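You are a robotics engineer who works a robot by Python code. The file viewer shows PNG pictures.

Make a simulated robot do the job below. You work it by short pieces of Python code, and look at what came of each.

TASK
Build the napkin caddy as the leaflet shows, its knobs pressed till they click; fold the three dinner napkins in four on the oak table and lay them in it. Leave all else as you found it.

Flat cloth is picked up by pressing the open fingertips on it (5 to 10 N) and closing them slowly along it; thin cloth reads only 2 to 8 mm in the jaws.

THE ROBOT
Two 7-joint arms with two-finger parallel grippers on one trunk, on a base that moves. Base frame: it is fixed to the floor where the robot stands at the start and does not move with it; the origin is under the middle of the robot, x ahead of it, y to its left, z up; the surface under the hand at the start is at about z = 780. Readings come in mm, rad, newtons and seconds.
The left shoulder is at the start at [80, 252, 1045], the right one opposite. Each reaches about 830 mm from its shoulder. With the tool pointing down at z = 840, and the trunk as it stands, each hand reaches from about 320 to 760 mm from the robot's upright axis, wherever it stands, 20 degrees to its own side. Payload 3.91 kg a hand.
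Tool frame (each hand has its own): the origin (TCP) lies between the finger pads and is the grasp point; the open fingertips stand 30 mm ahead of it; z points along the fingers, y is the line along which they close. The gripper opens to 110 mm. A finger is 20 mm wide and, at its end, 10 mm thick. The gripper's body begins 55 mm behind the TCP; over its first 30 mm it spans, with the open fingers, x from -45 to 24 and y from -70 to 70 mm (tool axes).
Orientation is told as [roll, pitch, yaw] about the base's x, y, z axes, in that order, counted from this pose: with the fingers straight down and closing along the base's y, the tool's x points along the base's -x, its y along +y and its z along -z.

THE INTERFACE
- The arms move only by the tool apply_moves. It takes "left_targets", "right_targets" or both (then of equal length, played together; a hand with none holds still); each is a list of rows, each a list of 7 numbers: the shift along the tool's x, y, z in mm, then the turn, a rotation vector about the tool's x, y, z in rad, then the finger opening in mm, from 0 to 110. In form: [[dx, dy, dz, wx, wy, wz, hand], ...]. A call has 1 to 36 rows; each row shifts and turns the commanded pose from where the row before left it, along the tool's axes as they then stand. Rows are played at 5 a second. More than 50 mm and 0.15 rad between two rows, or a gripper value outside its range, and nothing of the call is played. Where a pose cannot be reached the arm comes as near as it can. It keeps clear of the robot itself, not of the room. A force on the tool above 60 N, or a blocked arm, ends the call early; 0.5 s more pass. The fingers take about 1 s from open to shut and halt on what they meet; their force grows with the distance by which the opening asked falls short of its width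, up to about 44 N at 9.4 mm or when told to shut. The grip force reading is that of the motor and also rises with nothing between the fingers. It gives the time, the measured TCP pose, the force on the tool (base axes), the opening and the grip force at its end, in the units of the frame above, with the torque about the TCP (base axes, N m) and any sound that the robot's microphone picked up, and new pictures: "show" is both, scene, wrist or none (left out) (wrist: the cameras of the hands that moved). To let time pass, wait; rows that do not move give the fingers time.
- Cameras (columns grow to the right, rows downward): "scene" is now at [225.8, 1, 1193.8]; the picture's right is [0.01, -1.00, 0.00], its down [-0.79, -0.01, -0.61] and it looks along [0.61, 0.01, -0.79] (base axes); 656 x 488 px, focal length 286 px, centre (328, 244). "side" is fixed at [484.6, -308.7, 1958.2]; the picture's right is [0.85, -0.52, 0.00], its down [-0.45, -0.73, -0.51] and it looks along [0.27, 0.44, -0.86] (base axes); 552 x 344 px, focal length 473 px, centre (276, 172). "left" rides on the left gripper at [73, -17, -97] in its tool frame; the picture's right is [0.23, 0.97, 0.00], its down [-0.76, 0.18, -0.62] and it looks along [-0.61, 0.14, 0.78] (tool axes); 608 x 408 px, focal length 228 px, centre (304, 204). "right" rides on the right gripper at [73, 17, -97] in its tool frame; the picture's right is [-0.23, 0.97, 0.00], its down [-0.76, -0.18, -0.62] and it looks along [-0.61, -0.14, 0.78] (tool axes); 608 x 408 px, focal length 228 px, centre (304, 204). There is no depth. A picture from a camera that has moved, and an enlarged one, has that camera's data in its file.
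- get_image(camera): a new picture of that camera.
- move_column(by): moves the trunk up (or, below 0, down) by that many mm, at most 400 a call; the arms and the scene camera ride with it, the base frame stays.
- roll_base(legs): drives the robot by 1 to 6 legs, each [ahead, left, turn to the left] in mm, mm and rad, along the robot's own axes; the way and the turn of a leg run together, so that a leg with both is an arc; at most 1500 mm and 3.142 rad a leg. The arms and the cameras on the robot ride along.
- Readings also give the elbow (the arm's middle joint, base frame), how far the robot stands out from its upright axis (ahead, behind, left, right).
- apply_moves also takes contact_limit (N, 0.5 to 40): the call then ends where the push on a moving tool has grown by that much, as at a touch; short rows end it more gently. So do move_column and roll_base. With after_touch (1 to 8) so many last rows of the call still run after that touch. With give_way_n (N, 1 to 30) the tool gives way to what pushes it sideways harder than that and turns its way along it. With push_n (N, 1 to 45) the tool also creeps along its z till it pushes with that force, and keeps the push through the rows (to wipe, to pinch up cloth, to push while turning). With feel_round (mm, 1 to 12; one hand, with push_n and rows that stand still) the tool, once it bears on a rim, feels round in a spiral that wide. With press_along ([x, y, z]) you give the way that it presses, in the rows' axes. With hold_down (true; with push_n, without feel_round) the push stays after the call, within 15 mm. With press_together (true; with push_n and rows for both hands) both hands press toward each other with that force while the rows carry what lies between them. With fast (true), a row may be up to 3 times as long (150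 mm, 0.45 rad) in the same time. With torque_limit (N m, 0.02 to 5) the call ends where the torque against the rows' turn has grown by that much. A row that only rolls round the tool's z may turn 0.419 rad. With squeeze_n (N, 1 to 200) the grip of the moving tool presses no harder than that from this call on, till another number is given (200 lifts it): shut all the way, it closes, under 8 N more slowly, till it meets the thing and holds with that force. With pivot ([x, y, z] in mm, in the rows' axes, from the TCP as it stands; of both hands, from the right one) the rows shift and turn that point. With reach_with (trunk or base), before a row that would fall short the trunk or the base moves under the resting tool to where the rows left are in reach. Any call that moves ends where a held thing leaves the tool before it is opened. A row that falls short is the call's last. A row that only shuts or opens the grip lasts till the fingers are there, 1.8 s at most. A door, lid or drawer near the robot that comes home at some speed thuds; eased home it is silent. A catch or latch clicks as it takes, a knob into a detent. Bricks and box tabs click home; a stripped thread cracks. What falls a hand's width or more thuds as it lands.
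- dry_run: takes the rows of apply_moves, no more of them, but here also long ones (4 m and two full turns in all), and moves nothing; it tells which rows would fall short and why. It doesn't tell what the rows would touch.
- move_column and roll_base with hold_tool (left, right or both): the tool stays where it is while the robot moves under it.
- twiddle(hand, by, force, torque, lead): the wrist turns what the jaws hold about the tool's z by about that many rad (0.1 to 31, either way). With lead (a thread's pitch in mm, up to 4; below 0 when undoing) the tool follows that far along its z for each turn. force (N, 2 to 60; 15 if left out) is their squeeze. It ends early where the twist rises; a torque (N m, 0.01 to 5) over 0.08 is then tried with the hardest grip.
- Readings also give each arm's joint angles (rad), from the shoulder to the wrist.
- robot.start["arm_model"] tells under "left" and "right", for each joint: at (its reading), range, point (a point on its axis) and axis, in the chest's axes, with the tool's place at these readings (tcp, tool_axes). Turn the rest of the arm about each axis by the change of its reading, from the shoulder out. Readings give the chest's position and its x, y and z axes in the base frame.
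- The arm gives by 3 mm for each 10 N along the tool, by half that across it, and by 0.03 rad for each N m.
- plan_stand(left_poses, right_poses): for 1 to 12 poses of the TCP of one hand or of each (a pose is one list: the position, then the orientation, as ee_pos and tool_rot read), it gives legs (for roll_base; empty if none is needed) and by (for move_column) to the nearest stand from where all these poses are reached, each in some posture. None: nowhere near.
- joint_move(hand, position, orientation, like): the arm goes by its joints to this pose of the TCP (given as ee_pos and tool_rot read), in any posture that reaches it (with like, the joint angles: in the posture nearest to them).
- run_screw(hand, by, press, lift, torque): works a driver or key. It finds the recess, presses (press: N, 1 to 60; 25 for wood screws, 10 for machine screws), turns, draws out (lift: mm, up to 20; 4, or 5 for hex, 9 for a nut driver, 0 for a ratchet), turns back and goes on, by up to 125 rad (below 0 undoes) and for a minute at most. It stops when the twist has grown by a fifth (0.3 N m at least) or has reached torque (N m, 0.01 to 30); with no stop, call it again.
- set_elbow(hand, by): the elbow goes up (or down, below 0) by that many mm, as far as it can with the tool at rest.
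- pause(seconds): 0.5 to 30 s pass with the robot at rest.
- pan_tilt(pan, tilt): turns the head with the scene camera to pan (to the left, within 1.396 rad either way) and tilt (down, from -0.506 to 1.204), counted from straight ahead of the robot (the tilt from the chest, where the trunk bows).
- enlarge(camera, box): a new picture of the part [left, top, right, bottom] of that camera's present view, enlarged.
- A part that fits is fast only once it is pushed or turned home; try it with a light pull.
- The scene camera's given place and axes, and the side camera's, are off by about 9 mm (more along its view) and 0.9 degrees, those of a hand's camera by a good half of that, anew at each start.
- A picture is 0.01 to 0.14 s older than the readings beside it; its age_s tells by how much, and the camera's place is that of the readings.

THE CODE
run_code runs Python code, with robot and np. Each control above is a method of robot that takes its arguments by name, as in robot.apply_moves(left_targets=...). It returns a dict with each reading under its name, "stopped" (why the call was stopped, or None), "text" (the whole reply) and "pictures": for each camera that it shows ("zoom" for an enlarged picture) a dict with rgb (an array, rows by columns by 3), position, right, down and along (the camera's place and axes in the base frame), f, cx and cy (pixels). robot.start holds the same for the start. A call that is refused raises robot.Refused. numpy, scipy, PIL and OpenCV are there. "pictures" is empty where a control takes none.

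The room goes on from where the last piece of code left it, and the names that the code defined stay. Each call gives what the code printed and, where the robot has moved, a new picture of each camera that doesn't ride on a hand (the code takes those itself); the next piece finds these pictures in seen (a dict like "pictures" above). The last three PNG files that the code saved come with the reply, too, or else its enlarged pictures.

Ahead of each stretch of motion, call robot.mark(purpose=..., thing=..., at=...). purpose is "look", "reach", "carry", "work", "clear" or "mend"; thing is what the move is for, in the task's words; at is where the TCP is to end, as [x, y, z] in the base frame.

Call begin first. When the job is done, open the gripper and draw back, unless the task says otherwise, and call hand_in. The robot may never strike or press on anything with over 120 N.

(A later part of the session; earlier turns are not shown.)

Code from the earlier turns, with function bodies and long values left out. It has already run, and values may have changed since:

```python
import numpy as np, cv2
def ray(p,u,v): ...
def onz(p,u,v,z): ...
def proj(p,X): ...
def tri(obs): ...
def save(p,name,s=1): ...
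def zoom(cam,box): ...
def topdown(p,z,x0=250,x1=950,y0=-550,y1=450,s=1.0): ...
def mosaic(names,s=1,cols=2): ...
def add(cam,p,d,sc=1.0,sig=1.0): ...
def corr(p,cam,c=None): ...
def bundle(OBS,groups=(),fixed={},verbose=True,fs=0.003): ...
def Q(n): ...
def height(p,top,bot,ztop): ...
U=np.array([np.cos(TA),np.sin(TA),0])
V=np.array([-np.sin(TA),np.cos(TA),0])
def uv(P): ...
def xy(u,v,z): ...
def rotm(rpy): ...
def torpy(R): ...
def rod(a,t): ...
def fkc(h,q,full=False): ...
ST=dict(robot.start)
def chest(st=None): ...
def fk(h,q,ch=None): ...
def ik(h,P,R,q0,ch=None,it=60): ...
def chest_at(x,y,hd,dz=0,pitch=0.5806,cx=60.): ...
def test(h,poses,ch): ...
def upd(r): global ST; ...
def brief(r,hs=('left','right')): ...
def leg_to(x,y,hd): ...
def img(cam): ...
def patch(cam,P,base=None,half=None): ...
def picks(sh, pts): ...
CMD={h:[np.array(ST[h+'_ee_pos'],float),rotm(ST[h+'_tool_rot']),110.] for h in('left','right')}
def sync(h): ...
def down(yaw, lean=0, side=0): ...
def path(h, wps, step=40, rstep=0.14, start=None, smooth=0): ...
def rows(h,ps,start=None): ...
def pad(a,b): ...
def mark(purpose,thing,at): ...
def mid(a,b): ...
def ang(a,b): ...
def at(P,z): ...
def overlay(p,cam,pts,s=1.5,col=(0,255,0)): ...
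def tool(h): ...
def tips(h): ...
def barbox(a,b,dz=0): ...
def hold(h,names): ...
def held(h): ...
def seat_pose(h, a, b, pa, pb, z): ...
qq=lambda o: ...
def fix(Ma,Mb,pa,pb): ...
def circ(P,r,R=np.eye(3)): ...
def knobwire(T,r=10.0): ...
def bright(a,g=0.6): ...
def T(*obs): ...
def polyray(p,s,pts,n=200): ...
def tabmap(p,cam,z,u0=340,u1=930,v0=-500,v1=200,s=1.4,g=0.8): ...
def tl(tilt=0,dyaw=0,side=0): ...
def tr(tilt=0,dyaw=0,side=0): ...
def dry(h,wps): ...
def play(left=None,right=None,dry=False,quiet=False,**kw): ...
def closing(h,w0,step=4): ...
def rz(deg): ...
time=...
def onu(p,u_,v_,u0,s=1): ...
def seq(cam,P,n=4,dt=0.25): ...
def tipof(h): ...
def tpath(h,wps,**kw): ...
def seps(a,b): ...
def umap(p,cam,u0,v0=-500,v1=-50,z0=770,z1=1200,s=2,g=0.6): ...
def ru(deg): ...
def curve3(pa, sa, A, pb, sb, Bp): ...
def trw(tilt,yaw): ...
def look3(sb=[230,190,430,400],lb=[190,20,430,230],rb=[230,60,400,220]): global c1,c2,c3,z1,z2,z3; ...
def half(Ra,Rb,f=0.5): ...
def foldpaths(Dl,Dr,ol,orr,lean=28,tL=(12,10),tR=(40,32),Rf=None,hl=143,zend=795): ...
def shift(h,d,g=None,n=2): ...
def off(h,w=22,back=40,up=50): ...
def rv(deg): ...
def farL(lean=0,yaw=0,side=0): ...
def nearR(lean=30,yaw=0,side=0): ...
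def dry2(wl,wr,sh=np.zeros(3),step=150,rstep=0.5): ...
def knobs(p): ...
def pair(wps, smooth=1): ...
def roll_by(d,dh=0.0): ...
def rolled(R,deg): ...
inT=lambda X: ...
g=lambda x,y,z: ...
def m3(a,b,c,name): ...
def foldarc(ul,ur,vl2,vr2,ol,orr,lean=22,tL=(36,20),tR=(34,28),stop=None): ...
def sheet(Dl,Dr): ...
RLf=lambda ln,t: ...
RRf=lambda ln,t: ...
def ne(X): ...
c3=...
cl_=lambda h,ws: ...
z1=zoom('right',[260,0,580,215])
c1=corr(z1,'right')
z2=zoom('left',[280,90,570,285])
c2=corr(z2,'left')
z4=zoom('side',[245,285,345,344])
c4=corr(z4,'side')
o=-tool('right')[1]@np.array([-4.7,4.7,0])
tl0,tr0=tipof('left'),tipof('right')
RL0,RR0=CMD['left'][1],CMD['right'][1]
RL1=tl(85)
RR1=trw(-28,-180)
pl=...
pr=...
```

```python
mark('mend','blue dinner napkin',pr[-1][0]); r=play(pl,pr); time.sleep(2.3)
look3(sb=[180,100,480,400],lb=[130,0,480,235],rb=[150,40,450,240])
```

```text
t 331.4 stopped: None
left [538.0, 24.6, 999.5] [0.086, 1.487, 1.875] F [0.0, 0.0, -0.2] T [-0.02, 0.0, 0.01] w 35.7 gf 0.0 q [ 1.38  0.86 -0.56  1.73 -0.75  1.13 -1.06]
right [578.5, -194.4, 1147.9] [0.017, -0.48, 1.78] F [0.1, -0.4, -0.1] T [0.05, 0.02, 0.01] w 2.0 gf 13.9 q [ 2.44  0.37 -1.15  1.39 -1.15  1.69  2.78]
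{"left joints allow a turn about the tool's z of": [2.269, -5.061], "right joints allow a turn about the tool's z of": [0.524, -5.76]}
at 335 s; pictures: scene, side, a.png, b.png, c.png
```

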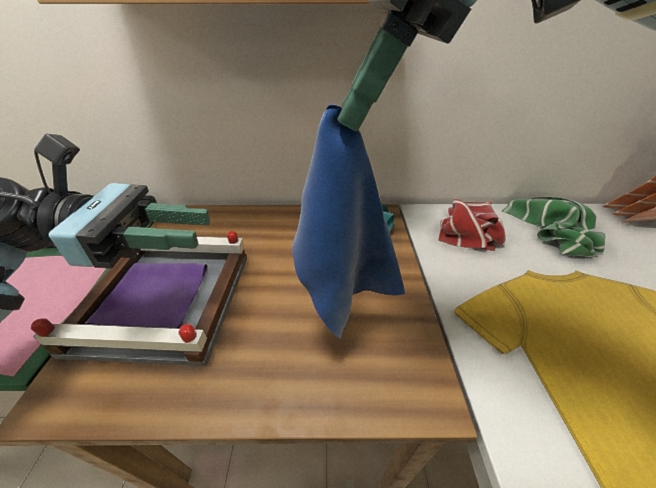

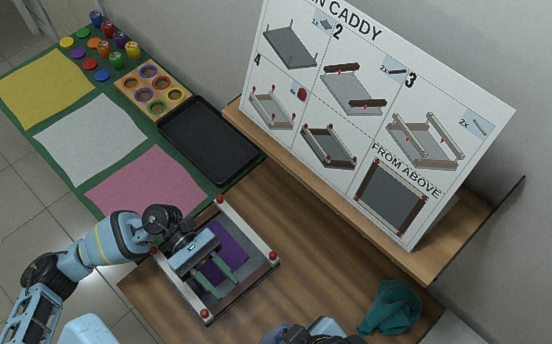

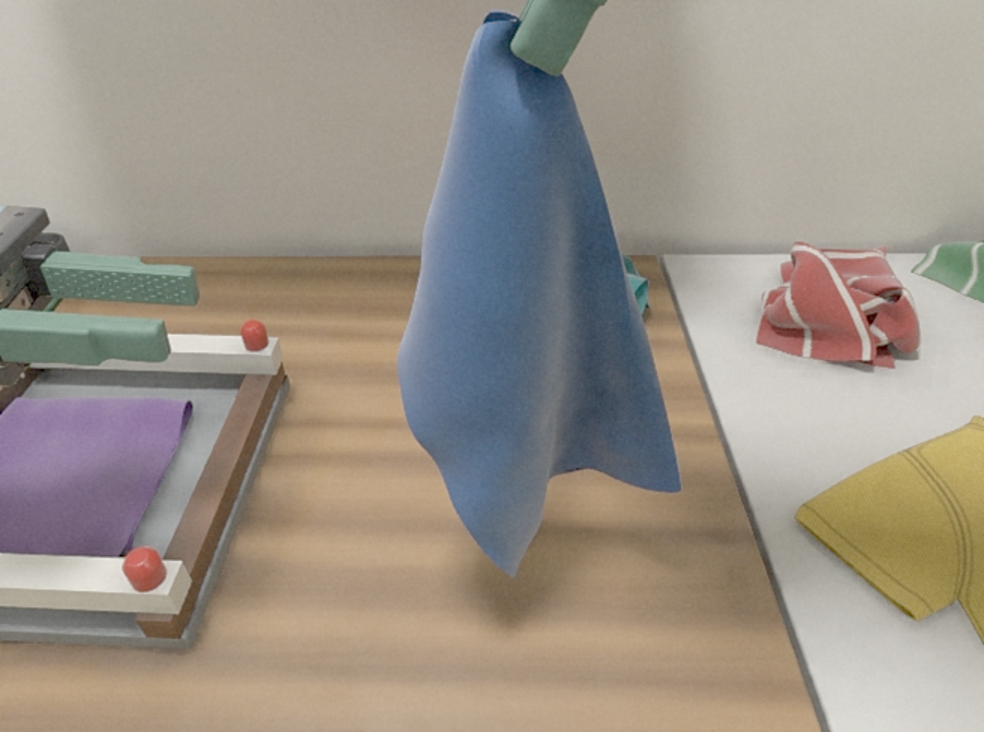

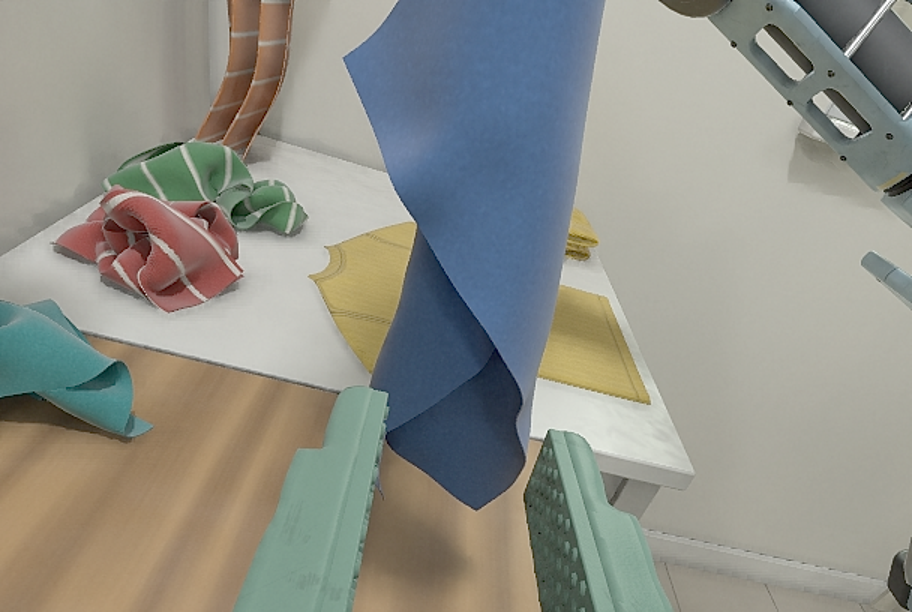

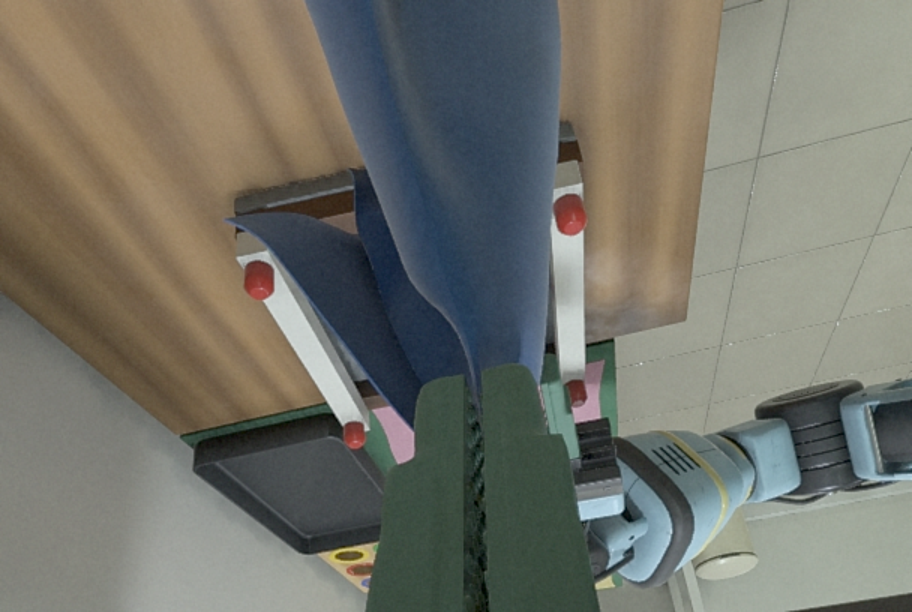

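```python
K=T((c2,1.5,344,57),(c1,1.5,226,220))
Eu=curve3(c2,1.5,[(365,42),(385,20),(398,2)],c1,1.5,[(226,220),(260,240),(300,290),(350,355),(410,425)])
El=curve3(c2,1.5,[(358,90),(378,140),(395,190),(420,230)],c1,1.5,[(226,220),(260,213),(300,214),(330,225),(357,236)])
z2f=img('left'); save(bright(z2f,0.6),'b.png',1.8); z1f=zoom('right',[200,60,350,160]); save(bright(z1f,0.5),'c.png',1.4)
z4=zoom('side',[240,284,340,344]); save(bright(z4,0.5),'a.png',1.5)
```

```text
[ 586.2 -290.5 1041. ] [4.6 4.6]
(365, 42) [ 581. -297. 1048.] 3.1
(385, 20) [ 577. -304. 1056.] 2.2
(398, 2) [ 573. -309. 1062.] 2.0
(358, 90) [ 584. -288. 1035.] 0.0
(378, 140) [ 572. -275. 1023.] 0.0
(395, 190) [ 562. -255. 1013.] 0.0
(420, 230) [ 554. -244. 1006.] 4.1
at 335 s; pictures: b.png, c.png, a.png
```

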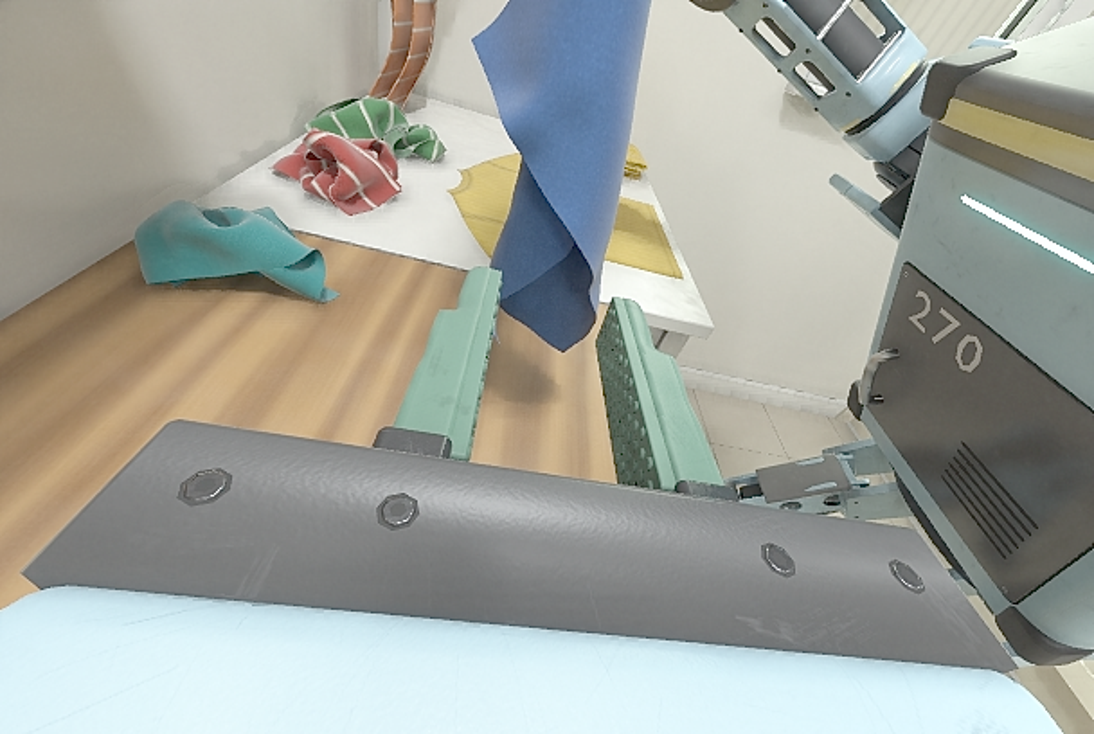

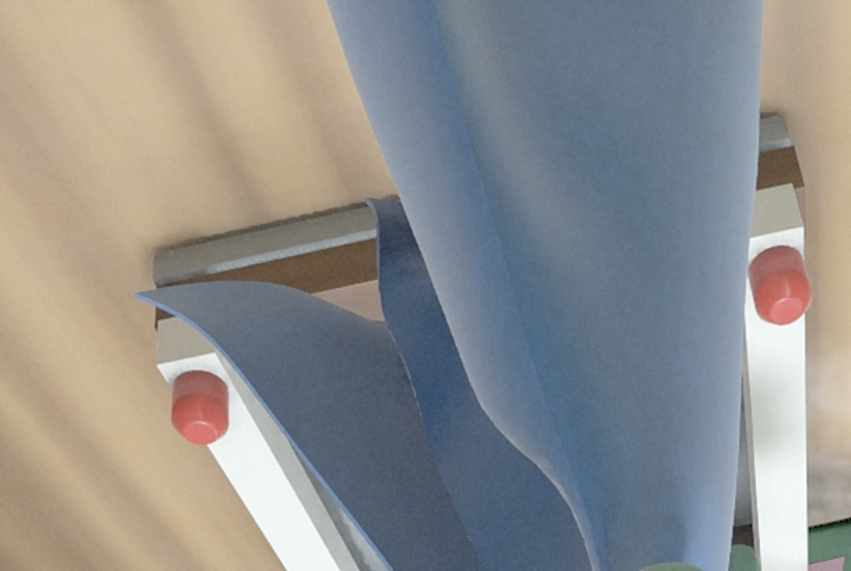

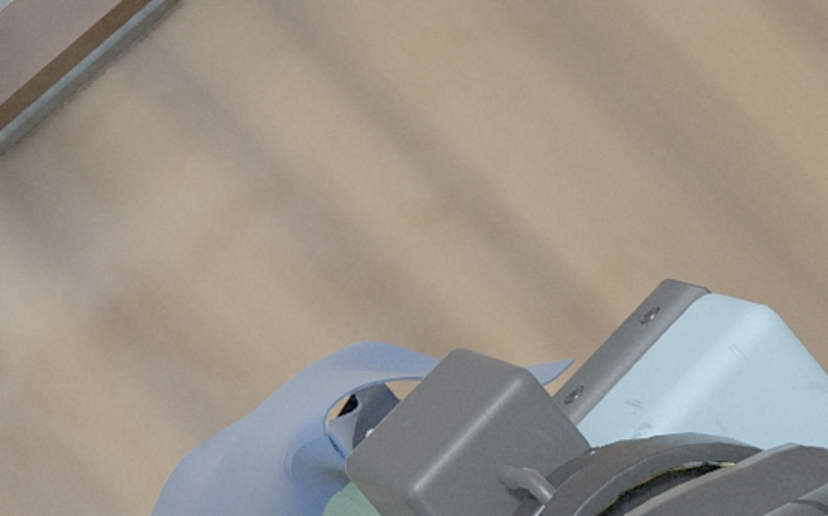

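```python
c4=corr(z4,'side'); c1f=corr(z1f,'right')
K=T((c2,1.5,344,57),(c4,1.5,575,360)); T((c1f,1.4,135,294),(c4,1.5,575,360))
print('upper');Eu=curve3(c2,1.5,[(365,42),(385,20),(398,2)],c4,1.5,[(575,360),(545,385),(480,385),(420,378),(370,383),(335,402),(325,425)])
print('lower');El=curve3(c2,1.5,[(358,90),(378,140),(395,190),(420,230)],c4,1.5,[(575,360),(530,367),(440,358),(400,347),(365,342),(320,362)])
print('inner corner'); X=onz(c1f,368/1.4,198/1.4,1010); print(uv(X), uv(onz(c1f,368/1.4,198/1.4,1030)))
print(uv(tipof('right')),uv(tipof('left')))
```

```text
[ 590.7 -290.1 1043.3] [0.5 0.5]
[ 589.4 -287.3 1032.7] [4.1 4.1]
upper
(365, 42) [ 583. -290. 1050.] 0.0
(385, 20) [ 577. -288. 1058.] 0.0
(398, 2) [ 573. -286. 1064.] 0.0
lower
(358, 90) [ 583. -281. 1036.] 0.0
(378, 140) [ 571. -263. 1026.] 0.0
(395, 190) [ 562. -247. 1015.] 0.0
(420, 230) [ 552. -243. 1006.] 2.6
inner corner
[ 549.728 -274.158 1010.   ] [ 545.018 -289.912 1030.   ]
[ 520. -300. 1125.] [ 530. -120. 1000.]
at 335 s; pictures: none, as the robot has not moved
```

```python
RR0=CMD['right'][1]; RRm=rz(75)@trw(-14,-180); RR1=rz(-30)@tr(-3)
pr=tpath('right',[(xy(515,-298,1125),RRm,0,-10),(xy(510,-295,1125),RR1,0,-10)])
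RL1=rz(24)@tl(92)
pl=tpath('left',[(xy(455,-160,1015),RL1,40,-20)])
r=play(pl,pr,dry=True)
if 'every row' in r['text']:
    mark('mend','corner of the blue dinner napkin',pl[-1][0]); r=play(pl,pr); time.sleep(2.3)
    look3(sb=[180,110,440,330],lb=[160,0,460,200],rb=[150,40,450,240])
```

```text
20 rows every row is in reach
t 339.0 stopped: None
left [462.4, -37.0, 1011.6] [3.056, 1.536, -1.023] F [0.3, -0.1, 0.2] T [0.02, 0.02, -0.01] w 39.8 gf 0.0 q [ 1.2   1.21 -0.67  2.4  -1.11  0.21 -0.65]
right [565.7, -177.0, 1151.3] [-0.007, -0.058, -1.874] F [0.2, 0.3, -0.2] T [-0.03, 0.03, -0.02] w 2.0 gf 13.6 q [ 2.72  0.09 -1.52  1.09 -1.08  1.96  0.06]
{"left joints allow a turn about the tool's z of": [2.618, -5.76], "right joints allow a turn about the tool's z of": [2.967, -2.967]}
at 340 s; pictures: scene, side, a.png, b.png, c.png
```

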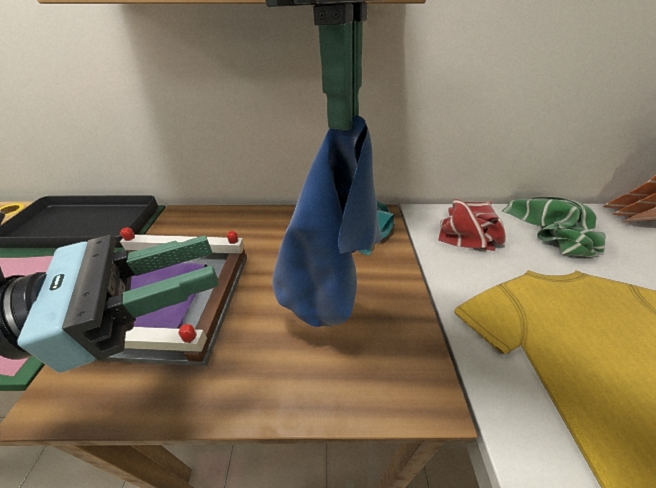

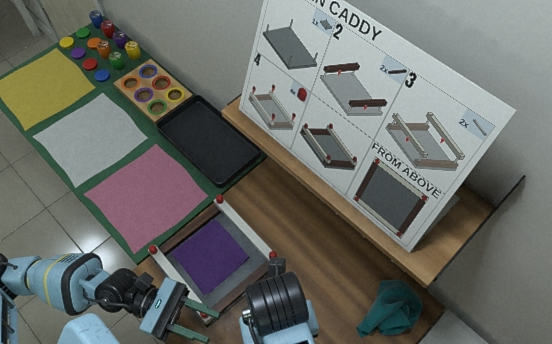

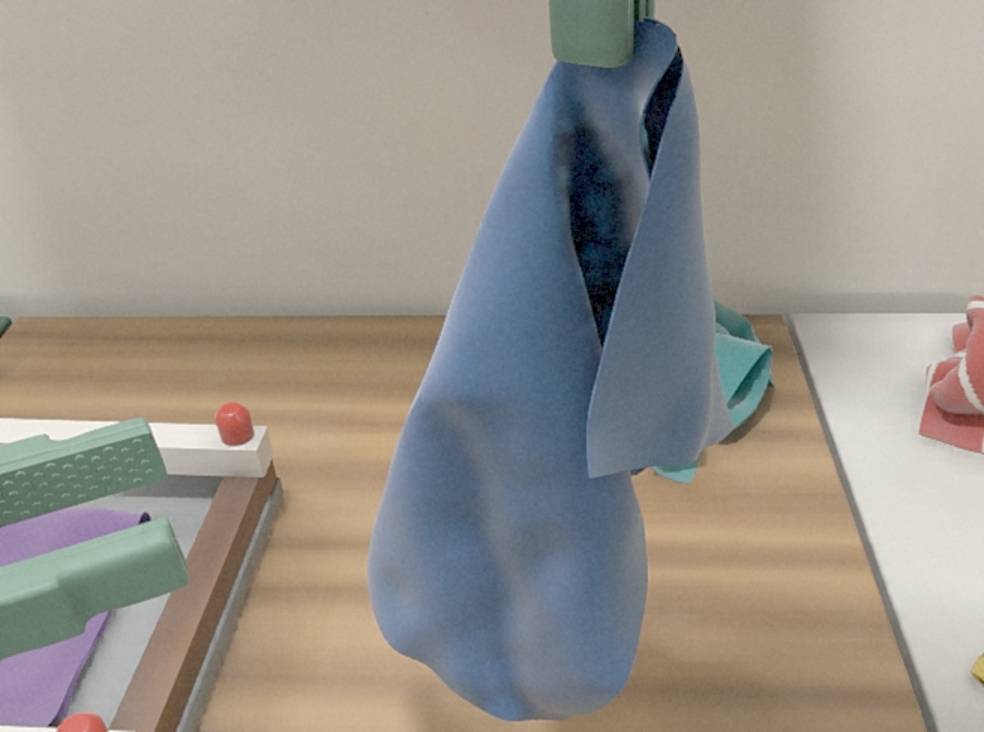

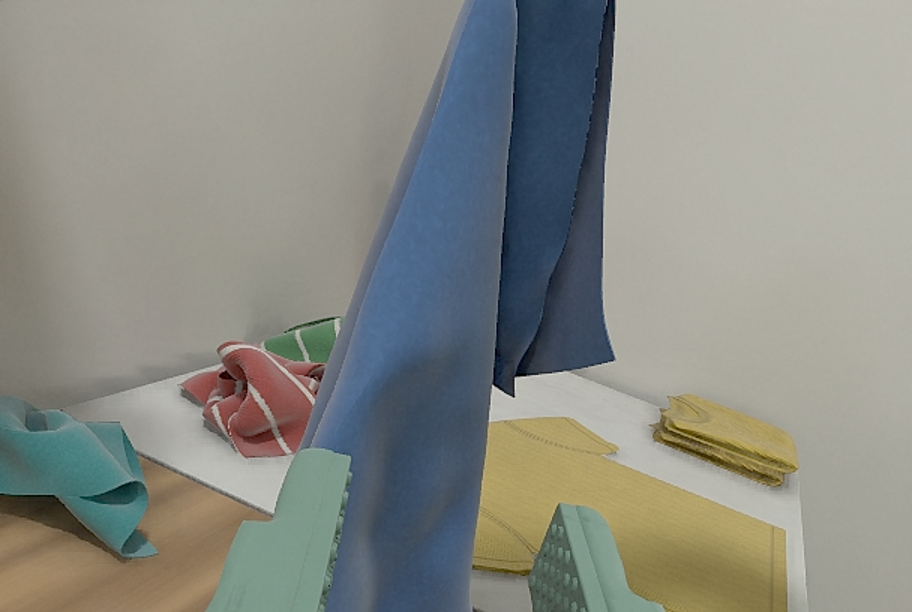

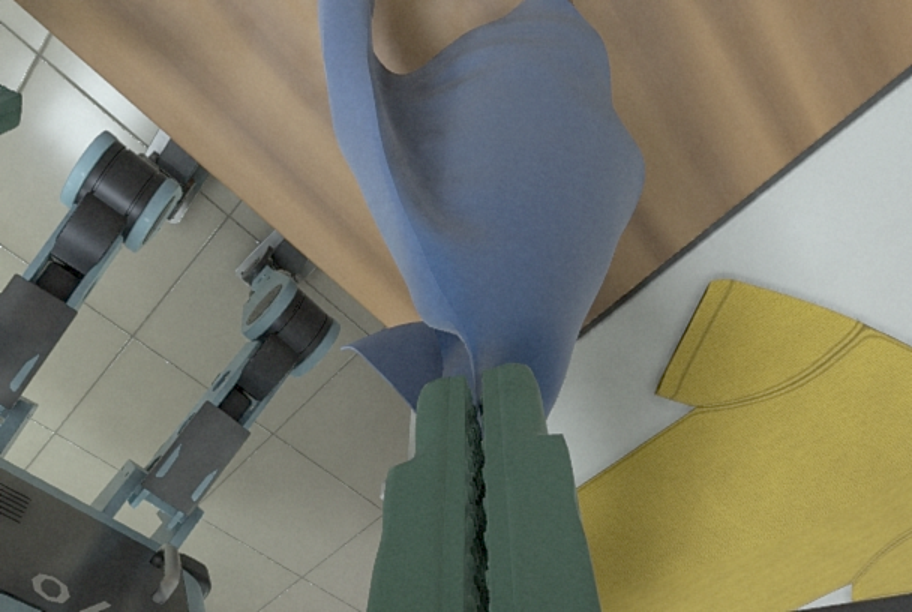

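```python
K=T((c3,1.5,590,477),(c2,1.5,615,360)); T((c1,1.5,340,348),(c2,1.5,615,360))
print('upper');Eu=curve3(c3,1.5,[(588,450),(591,410),(602,350),(625,270)],c2,1.5,[(615,360),(607,325),(603,290),(604,200),(608,100),(615,0)])
print('lower');El=curve3(c2,1.5,[(590,365),(560,371),(522,376)],c3,1.5,[(590,477),(630,470),(670,461),(715,445),(731,428)])
print('inner corner'); T((c3,1.5,634,475),(c2,1.5,514,396))
print('main body near silhouette',[uv(onz(c2,x/1.5,y/1.5,z)).round() for x,y,z in((495,380,1000),)])
print(uv(tipof('left')))
```

```text
[ 450.1 -285.6 1026.6] [0.7 0.7]
[ 452.8 -296.6 1024.1] [1.3 1.3]
upper
(588, 450) [ 454. -285. 1032.] 0.0
(591, 410) [ 460. -286. 1042.] 0.0
(602, 350) [ 468. -288. 1057.] 0.0
(625, 270) [ 476. -294. 1077.] 0.0
lower
(590, 365) [ 460. -299. 1020.] 0.0
(560, 371) [ 471. -308. 1012.] 0.0
(522, 376) [ 487. -320. 1002.] 0.0
inner corner
[ 482.5 -301.9  998.4] [1.2 1.2]
main body near silhouette [array([ 495., -310., 1000.])]
[ 455. -160. 1015.]
at 340 s; pictures: none, as the robot has not moved
```

```python
Gt=xy(545,-290,1125); RR2=rz(-25)@CMD['right'][1]; Kp=Gt+rz(-25)@(K-tipof('right')); print(uv(Kp))
nK=rz(-25)@xy(0.59,0.75,-0.3); RL2=rz(27)@tl(95)
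sg=max((-14,14),key=lambda d:abs(rolled(RL2,d)[:,1]@nK)); RL2=rolled(RL2,sg); print(sg,RL2[:,1]@nK)
pl=tpath('left',[(Kp-38*RL2[:,2],RL2,32,-9)],smooth=1); pr=tpath('right',[(Gt,RR2,0,-9)],smooth=1)
r=play(pl,pr,dry=True)
if 'every row' in r['text']:
    mark('reach','corner of the blue dinner napkin',pl[-1][0]); r=play(pl,pr); time.sleep(2.3)
```

```text
[ 494.671 -256.175 1026.567]
-14 -0.9982705297564145
9 rows every row is in reach
t 342.3 stopped: None
left [497.0, -93.8, 1018.1] [1.876, 1.307, -2.159] F [0.2, 0.3, -0.1] T [-0.02, 0.0, -0.05] w 31.6 gf 0.1 q [ 1.24  0.88 -0.69  2.38 -2.1   0.37  0.44]
right [599.3, -164.3, 1150.2] [0.0, -0.063, -2.311] F [-0.1, -0.4, -0.3] T [0.06, 0.0, 0.0] w 2.0 gf 13.8 q [ 2.71 -0.   -1.59  0.85 -1.09  1.97  0.33]
{"left joints allow a turn about the tool's z of": [4.189, -3.142], "right joints allow a turn about the tool's z of": [2.793, -3.316]}
at 342 s; pictures: scene, side
```

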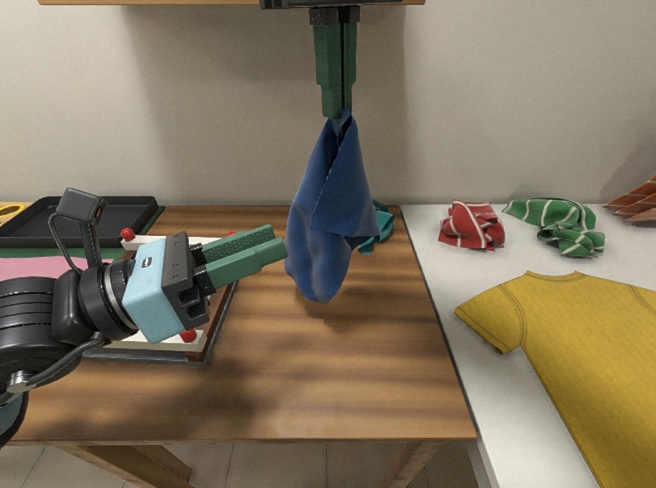

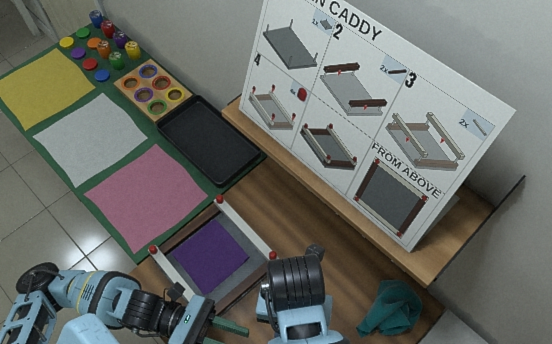

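```python
look3(sb=[240,180,380,284],lb=[230,70,400,184],rb=[190,70,370,191])
```

```text
at 346 s; pictures: a.png, b.png, c.png
```

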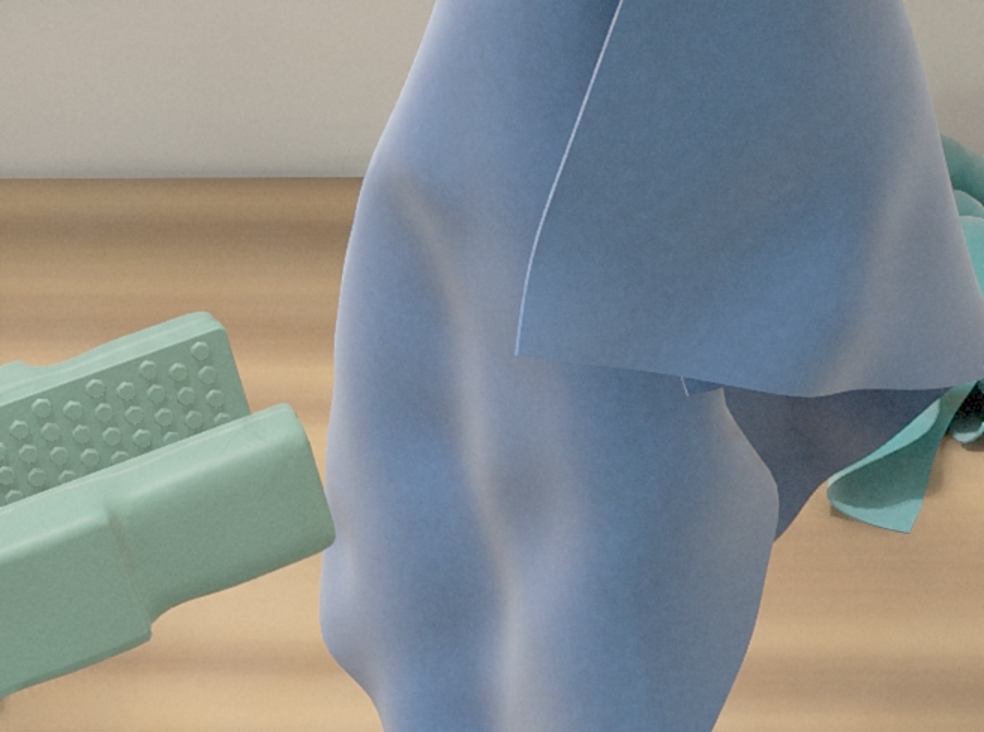

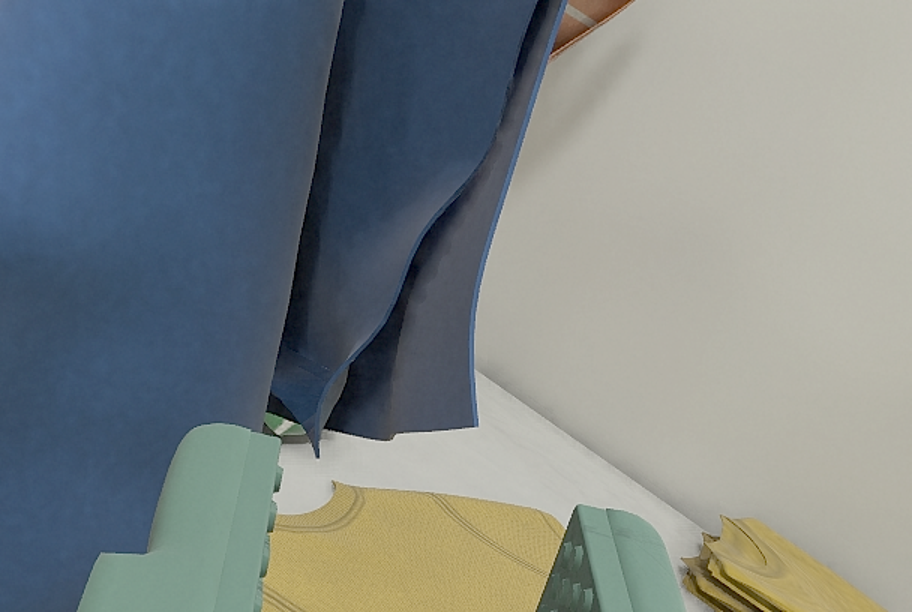

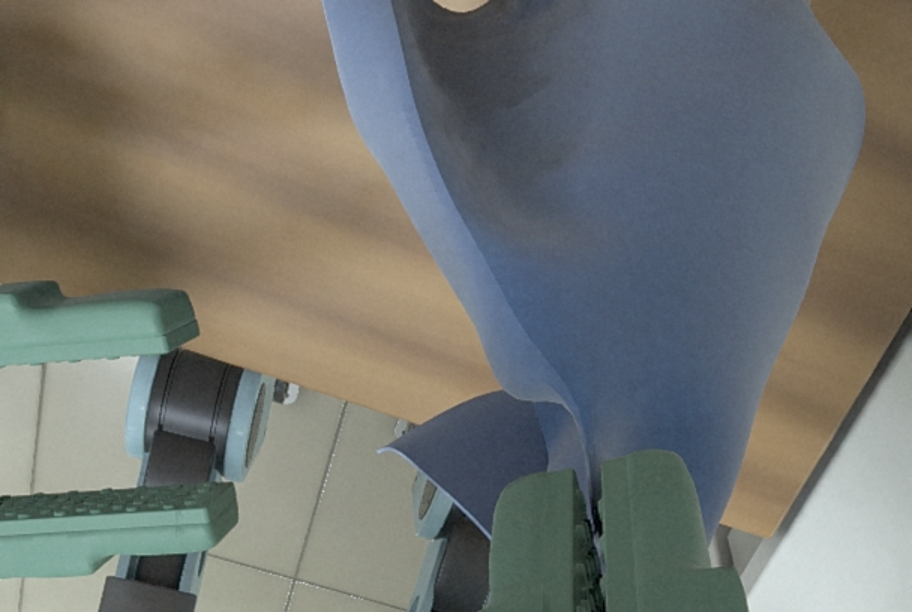

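```python
def m3(a,b,c,name,h='left'):
    o=[(c3,1.5,*a) if a else None,(c2,1.5,*b) if b else None,(c1,1.5,*c) if c else None]; out=[]
    for i,j in((0,1),(0,2),(1,2)):
        if o[i] and o[j]:
            X,e=tri([(p,(u+.5)/s,(v+.5)/s) for p,s,u,v in(o[i],o[j])]); out.append(('sl','sr','lr')[i+j-1]+str((tool(h)[1].T@(X-tool(h)[0])-[0,0,30]).round(1))+'e%.1f'%e[0])
    print(name,*out)
inL=lambda X:(tool('left')[1].T@(X-tool('left')[0])-[0,0,30]).round(1)
m3((516,355),(478,427),(378,451),'tip')
m3((225,332),(281,437),None,'far up'); m3((280,405),(578,505),None,'near up')
m3((687,395),(318,458),None,'inner corner')
Eu=curve3(c3,1.5,[(524,290),(540,228),(570,140)],c2,1.5,[(478,427),(473,360),(475,300),(495,220),(530,110),(565,0)]); print([inL(x) for x in Eu])
El=curve3(c3,1.5,[(580,361),(640,370),(720,385)],c2,1.5,[(478,427),(440,431),(395,436),(385,440),(330,433)]); print([inL(x) for x in El])
print(uv(tool('left')[1][:,1]))
```

```text
tip sl[ 0.4 10.5 36.4]e0.8 sr[-2.3 10.7 42.2]e6.0 lr[-3.6 12.6 47.7]e0.4
far up sl[  9.1 -16.    0.6]e1.6
near up sl[ 9.9 17.3 -0.5]e1.1
inner corner sl[-26.9  -8.1  70.1]e1.5
(524, 290) [ 493. -261. 1033.] 0.0
(540, 228) [ 498. -263. 1041.] 0.0
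(570, 140) [ 503. -268. 1053.] 0.0
[array([ 7.9,  7.8, 40.4]), array([15.8,  6.2, 45.5]), array([27.7,  7.1, 52.7])]
(580, 361) [ 501. -269. 1014.] 0.5
(640, 370) [ 503. -278. 1011.] 0.7
(720, 385) [ 506. -291. 1006.] 1.3
[array([-10.3,  -0.3,  49.7]), array([-14.9,   0.8,  59. ]), array([-21.5,   2.3,  71.7])]
[-0.87  -0.426  0.249]
at 346 s; pictures: none, as the robot has not moved
```

```python
P,R=tool('left'); gl=lambda x,y,z:P+R@np.array([x,y,z])
pl=path('left',[(gl(1,6,26),None,32,-2),(gl(1,6,57),None,32,-2),(gl(1,6,57),None,32,-1)])
mark('reach','corner of the blue dinner napkin',pl[-1][0]); r=play(pl)
look3(sb=[260,180,400,284],lb=[230,110,400,224],rb=[210,90,390,211])
```

```text
t 346.8 stopped: None
left [531.0, -141.7, 1021.6] [1.881, 1.307, -2.154] F [0.1, 0.0, -0.2] T [-0.02, -0.01, 0.01] w 31.6 gf 0.0 q [ 1.3   0.64 -0.74  2.28 -2.26  0.5   0.49]
{"left joints allow a turn about the tool's z of": [4.189, -3.142]}
at 347 s; pictures: scene, side, a.png, b.png, c.png
```

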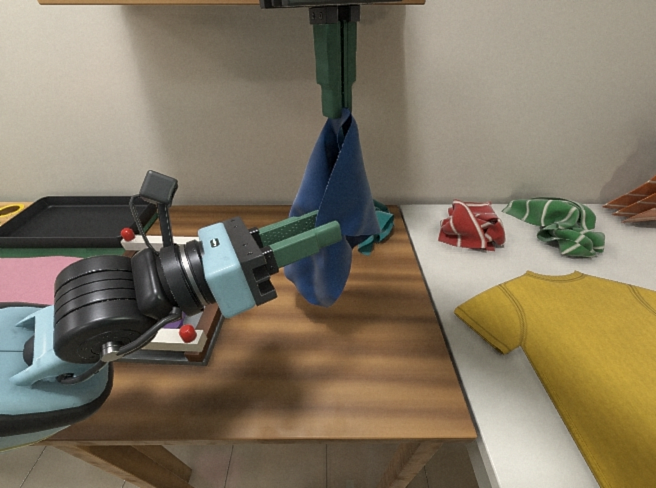

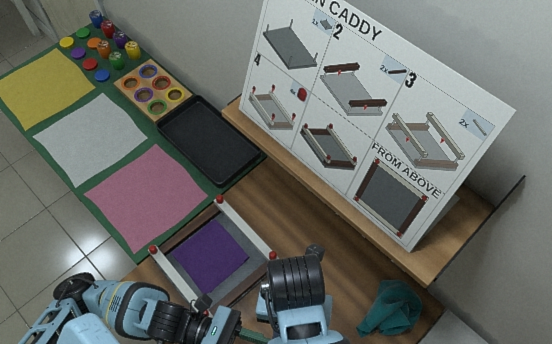

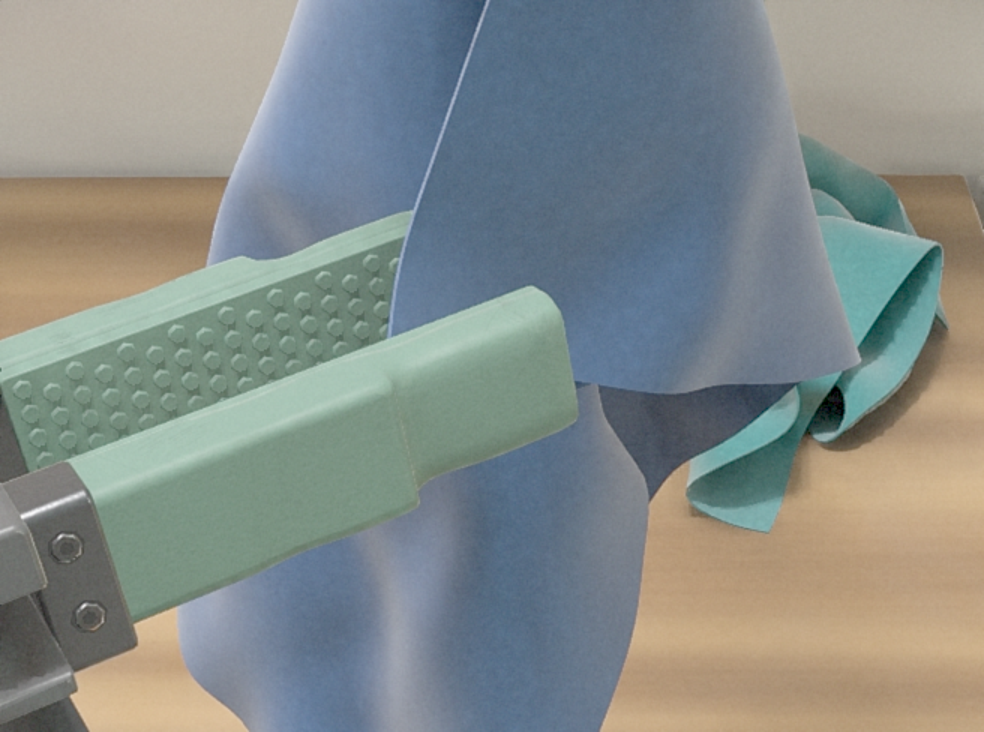

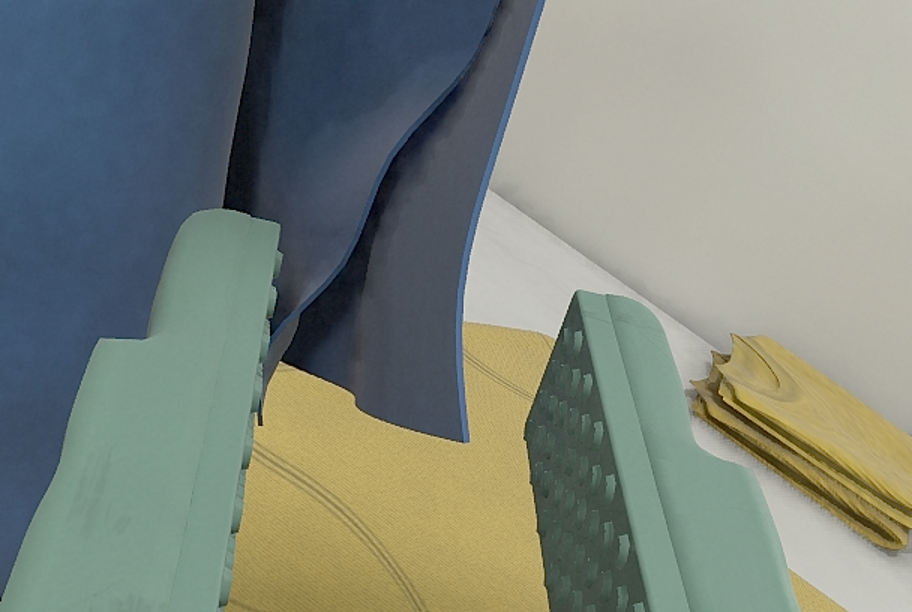

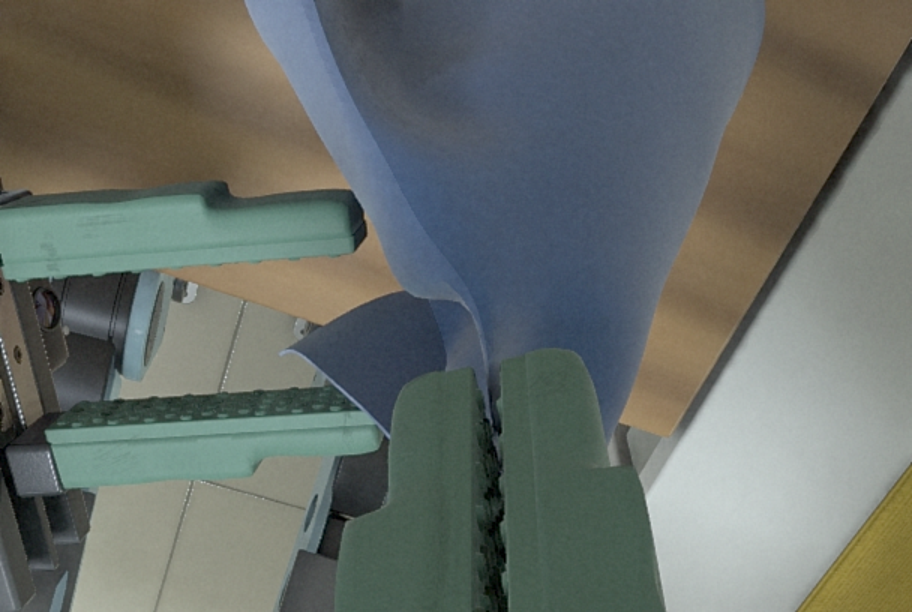

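```python
pl=path('left',[(gl(1,8,57),None,16,-1),(None,None,0,-2)]); r=play(pl)
if ST['left_gripper_force']>10 and ST['left_grip_width']>1:
    t0,t1=tipof('left'),tipof('right'); RL0,RR0=CMD['left'][1],CMD['right'][1]; RL1=tl(-6); RR1=tr(80)
    pl=tpath('left',[(t0+[0,0,20],None,0,-3),(xy(498,-255,1100),half(RL0,RL1,0.3),0,-5),(xy(495,-262,1205),RL1,0,-11)],smooth=1)
    pr=tpath('right',[(t1,None,26,-2),(t1+[0,0,12]-V*25,None,26,-1),(xy(530,-410,1110),half(RR0,RR1,0.4),36,-6),(xy(485,-420,975),RR1,36,-10)],smooth=1)
    r=play(pl,pr,dry=True)
    if 'every row' in r['text']:
        mark('mend','blue dinner napkin',pl[-1][0]); r=play(pl,pr); time.sleep(2.3)
```

```text
t 348.0 stopped: None
left [528.5, -141.8, 1021.7] [1.882, 1.307, -2.152] F [0.4, 0.1, -0.1] T [-0.01, -0.01, -0.05] w 1.7 gf 44.1 q [ 1.3   0.64 -0.73  2.29 -2.26  0.51  0.49]
{'left_mean force': [0.11, -0.05, -0.14], 'right_mean force': [0.17, -0.05, 0.12], "left joints allow a turn about the tool's z of": [4.189, -3.142]}
19 rows left hand would fall short: row 19 (row 19: joint 1, 6 at its end (1 is at the shoulder); short by 4.0 mm and 0.052 rad; the last pose is in reach with the trunk moved by 200.0 mm; with reach_with the robot looks for a place from which the rows are in reach)
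at 348 s; pictures: scene, side
```

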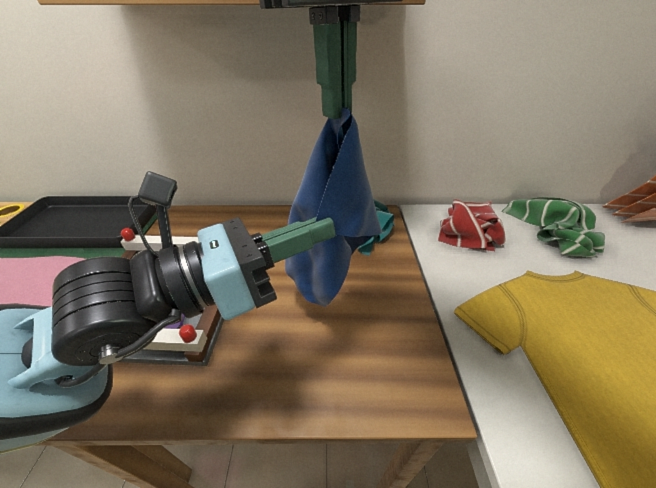

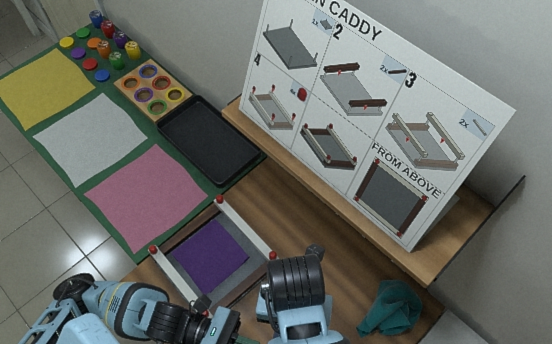

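```python
look3(sb=[200,170,460,390],lb=[190,10,420,200],rb=[170,0,450,220])
```

```text
at 348 s; pictures: a.png, b.png, c.png
```

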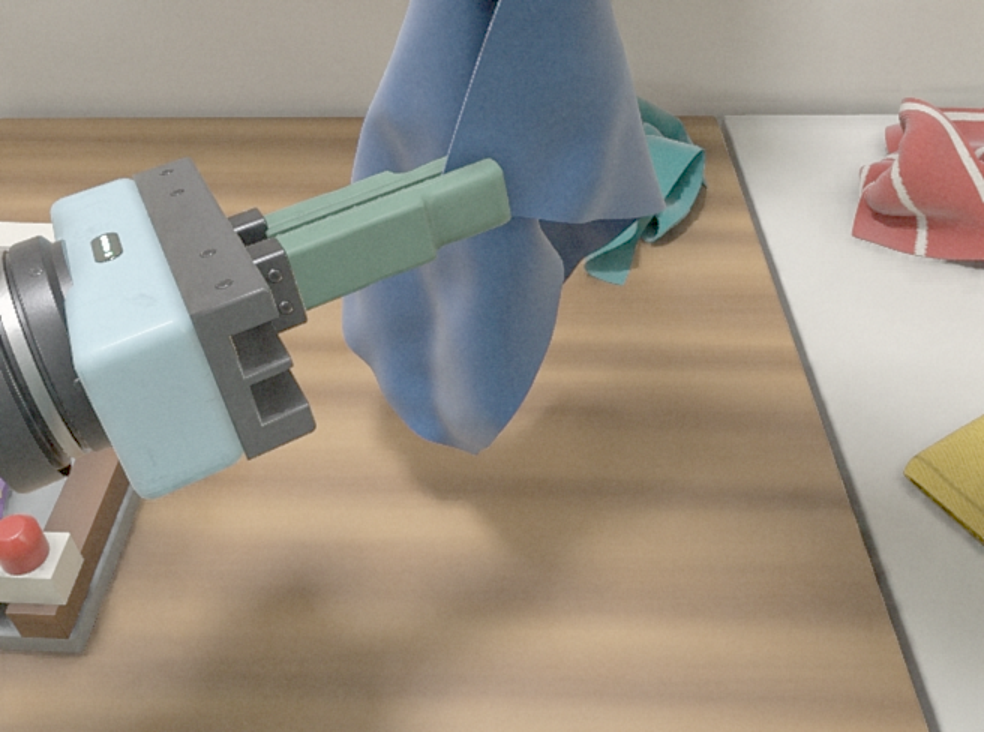

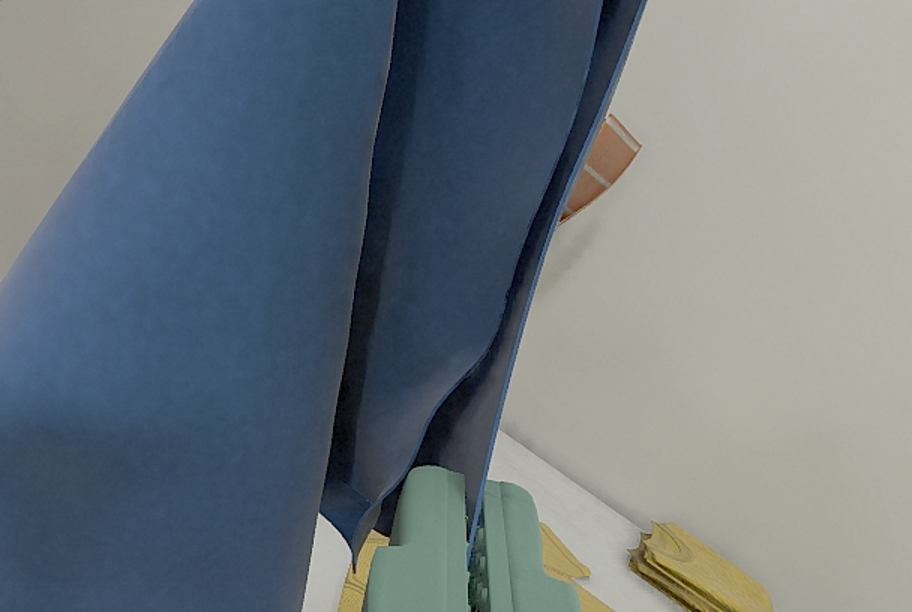

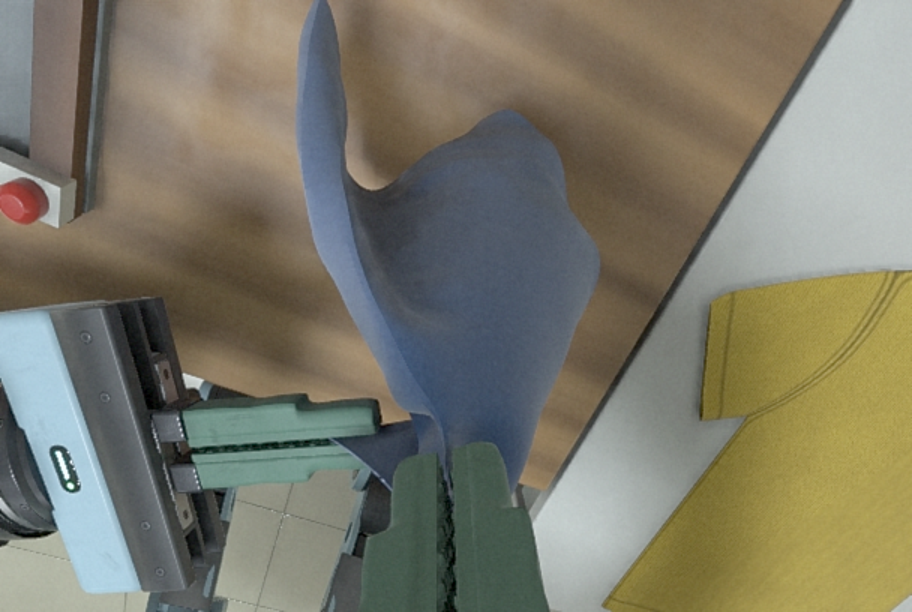

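```python
RL1=tl(2)
pl=tpath('left',[(t0+[0,0,20],None,0,-3),(xy(498,-252,1100),half(RL0,RL1,0.3),0,-5),(xy(495,-252,1203),RL1,0,-11)],smooth=1)
r=play(pl,pr,dry=True)
if 'every row' in r['text']:
    mark('mend','blue dinner napkin',pl[-1][0]); r=play(pl,pr); time.sleep(2.3)
```

```text
19 rows every row is in reach
t 352.4 stopped: None
left [539.9, -141.3, 1229.3] [0.007, 0.03, 1.79] F [0.4, 0.0, -0.6] T [0.0, 0.07, 0.04] w 1.7 gf 44.1 q [ 2.88  0.06 -1.54  0.93 -0.97  2.01 -0.54]
right [572.0, -336.2, 976.4] [-0.085, 1.398, -1.443] F [0.2, -0.4, 0.5] T [-0.04, -0.01, 0.02] w 36.0 gf 0.0 q [ 1.62  1.13 -1.03  1.93 -0.52  0.89 -1.25]
{"left joints allow a turn about the tool's z of": [2.443, -3.491], "right joints allow a turn about the tool's z of": [5.061, -2.269]}
at 352 s; pictures: scene, side
```

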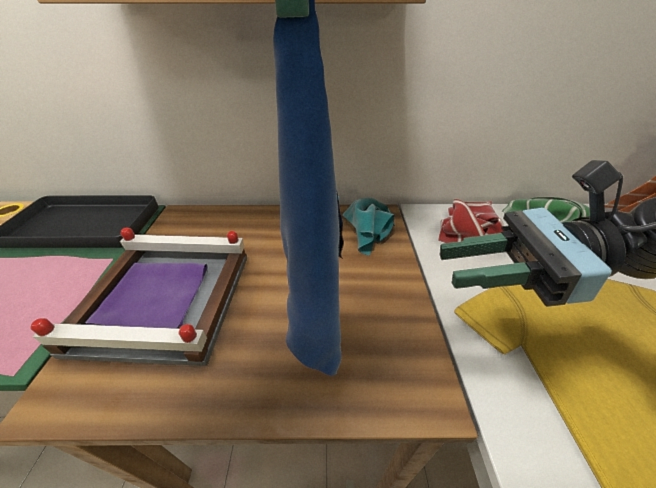

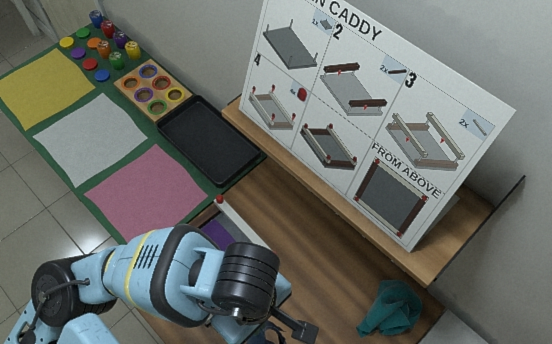

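```python
look3(sb=[190,170,450,390],lb=[190,10,420,200],rb=[170,0,450,220])
```

```text
at 356 s; pictures: a.png, b.png, c.png
```

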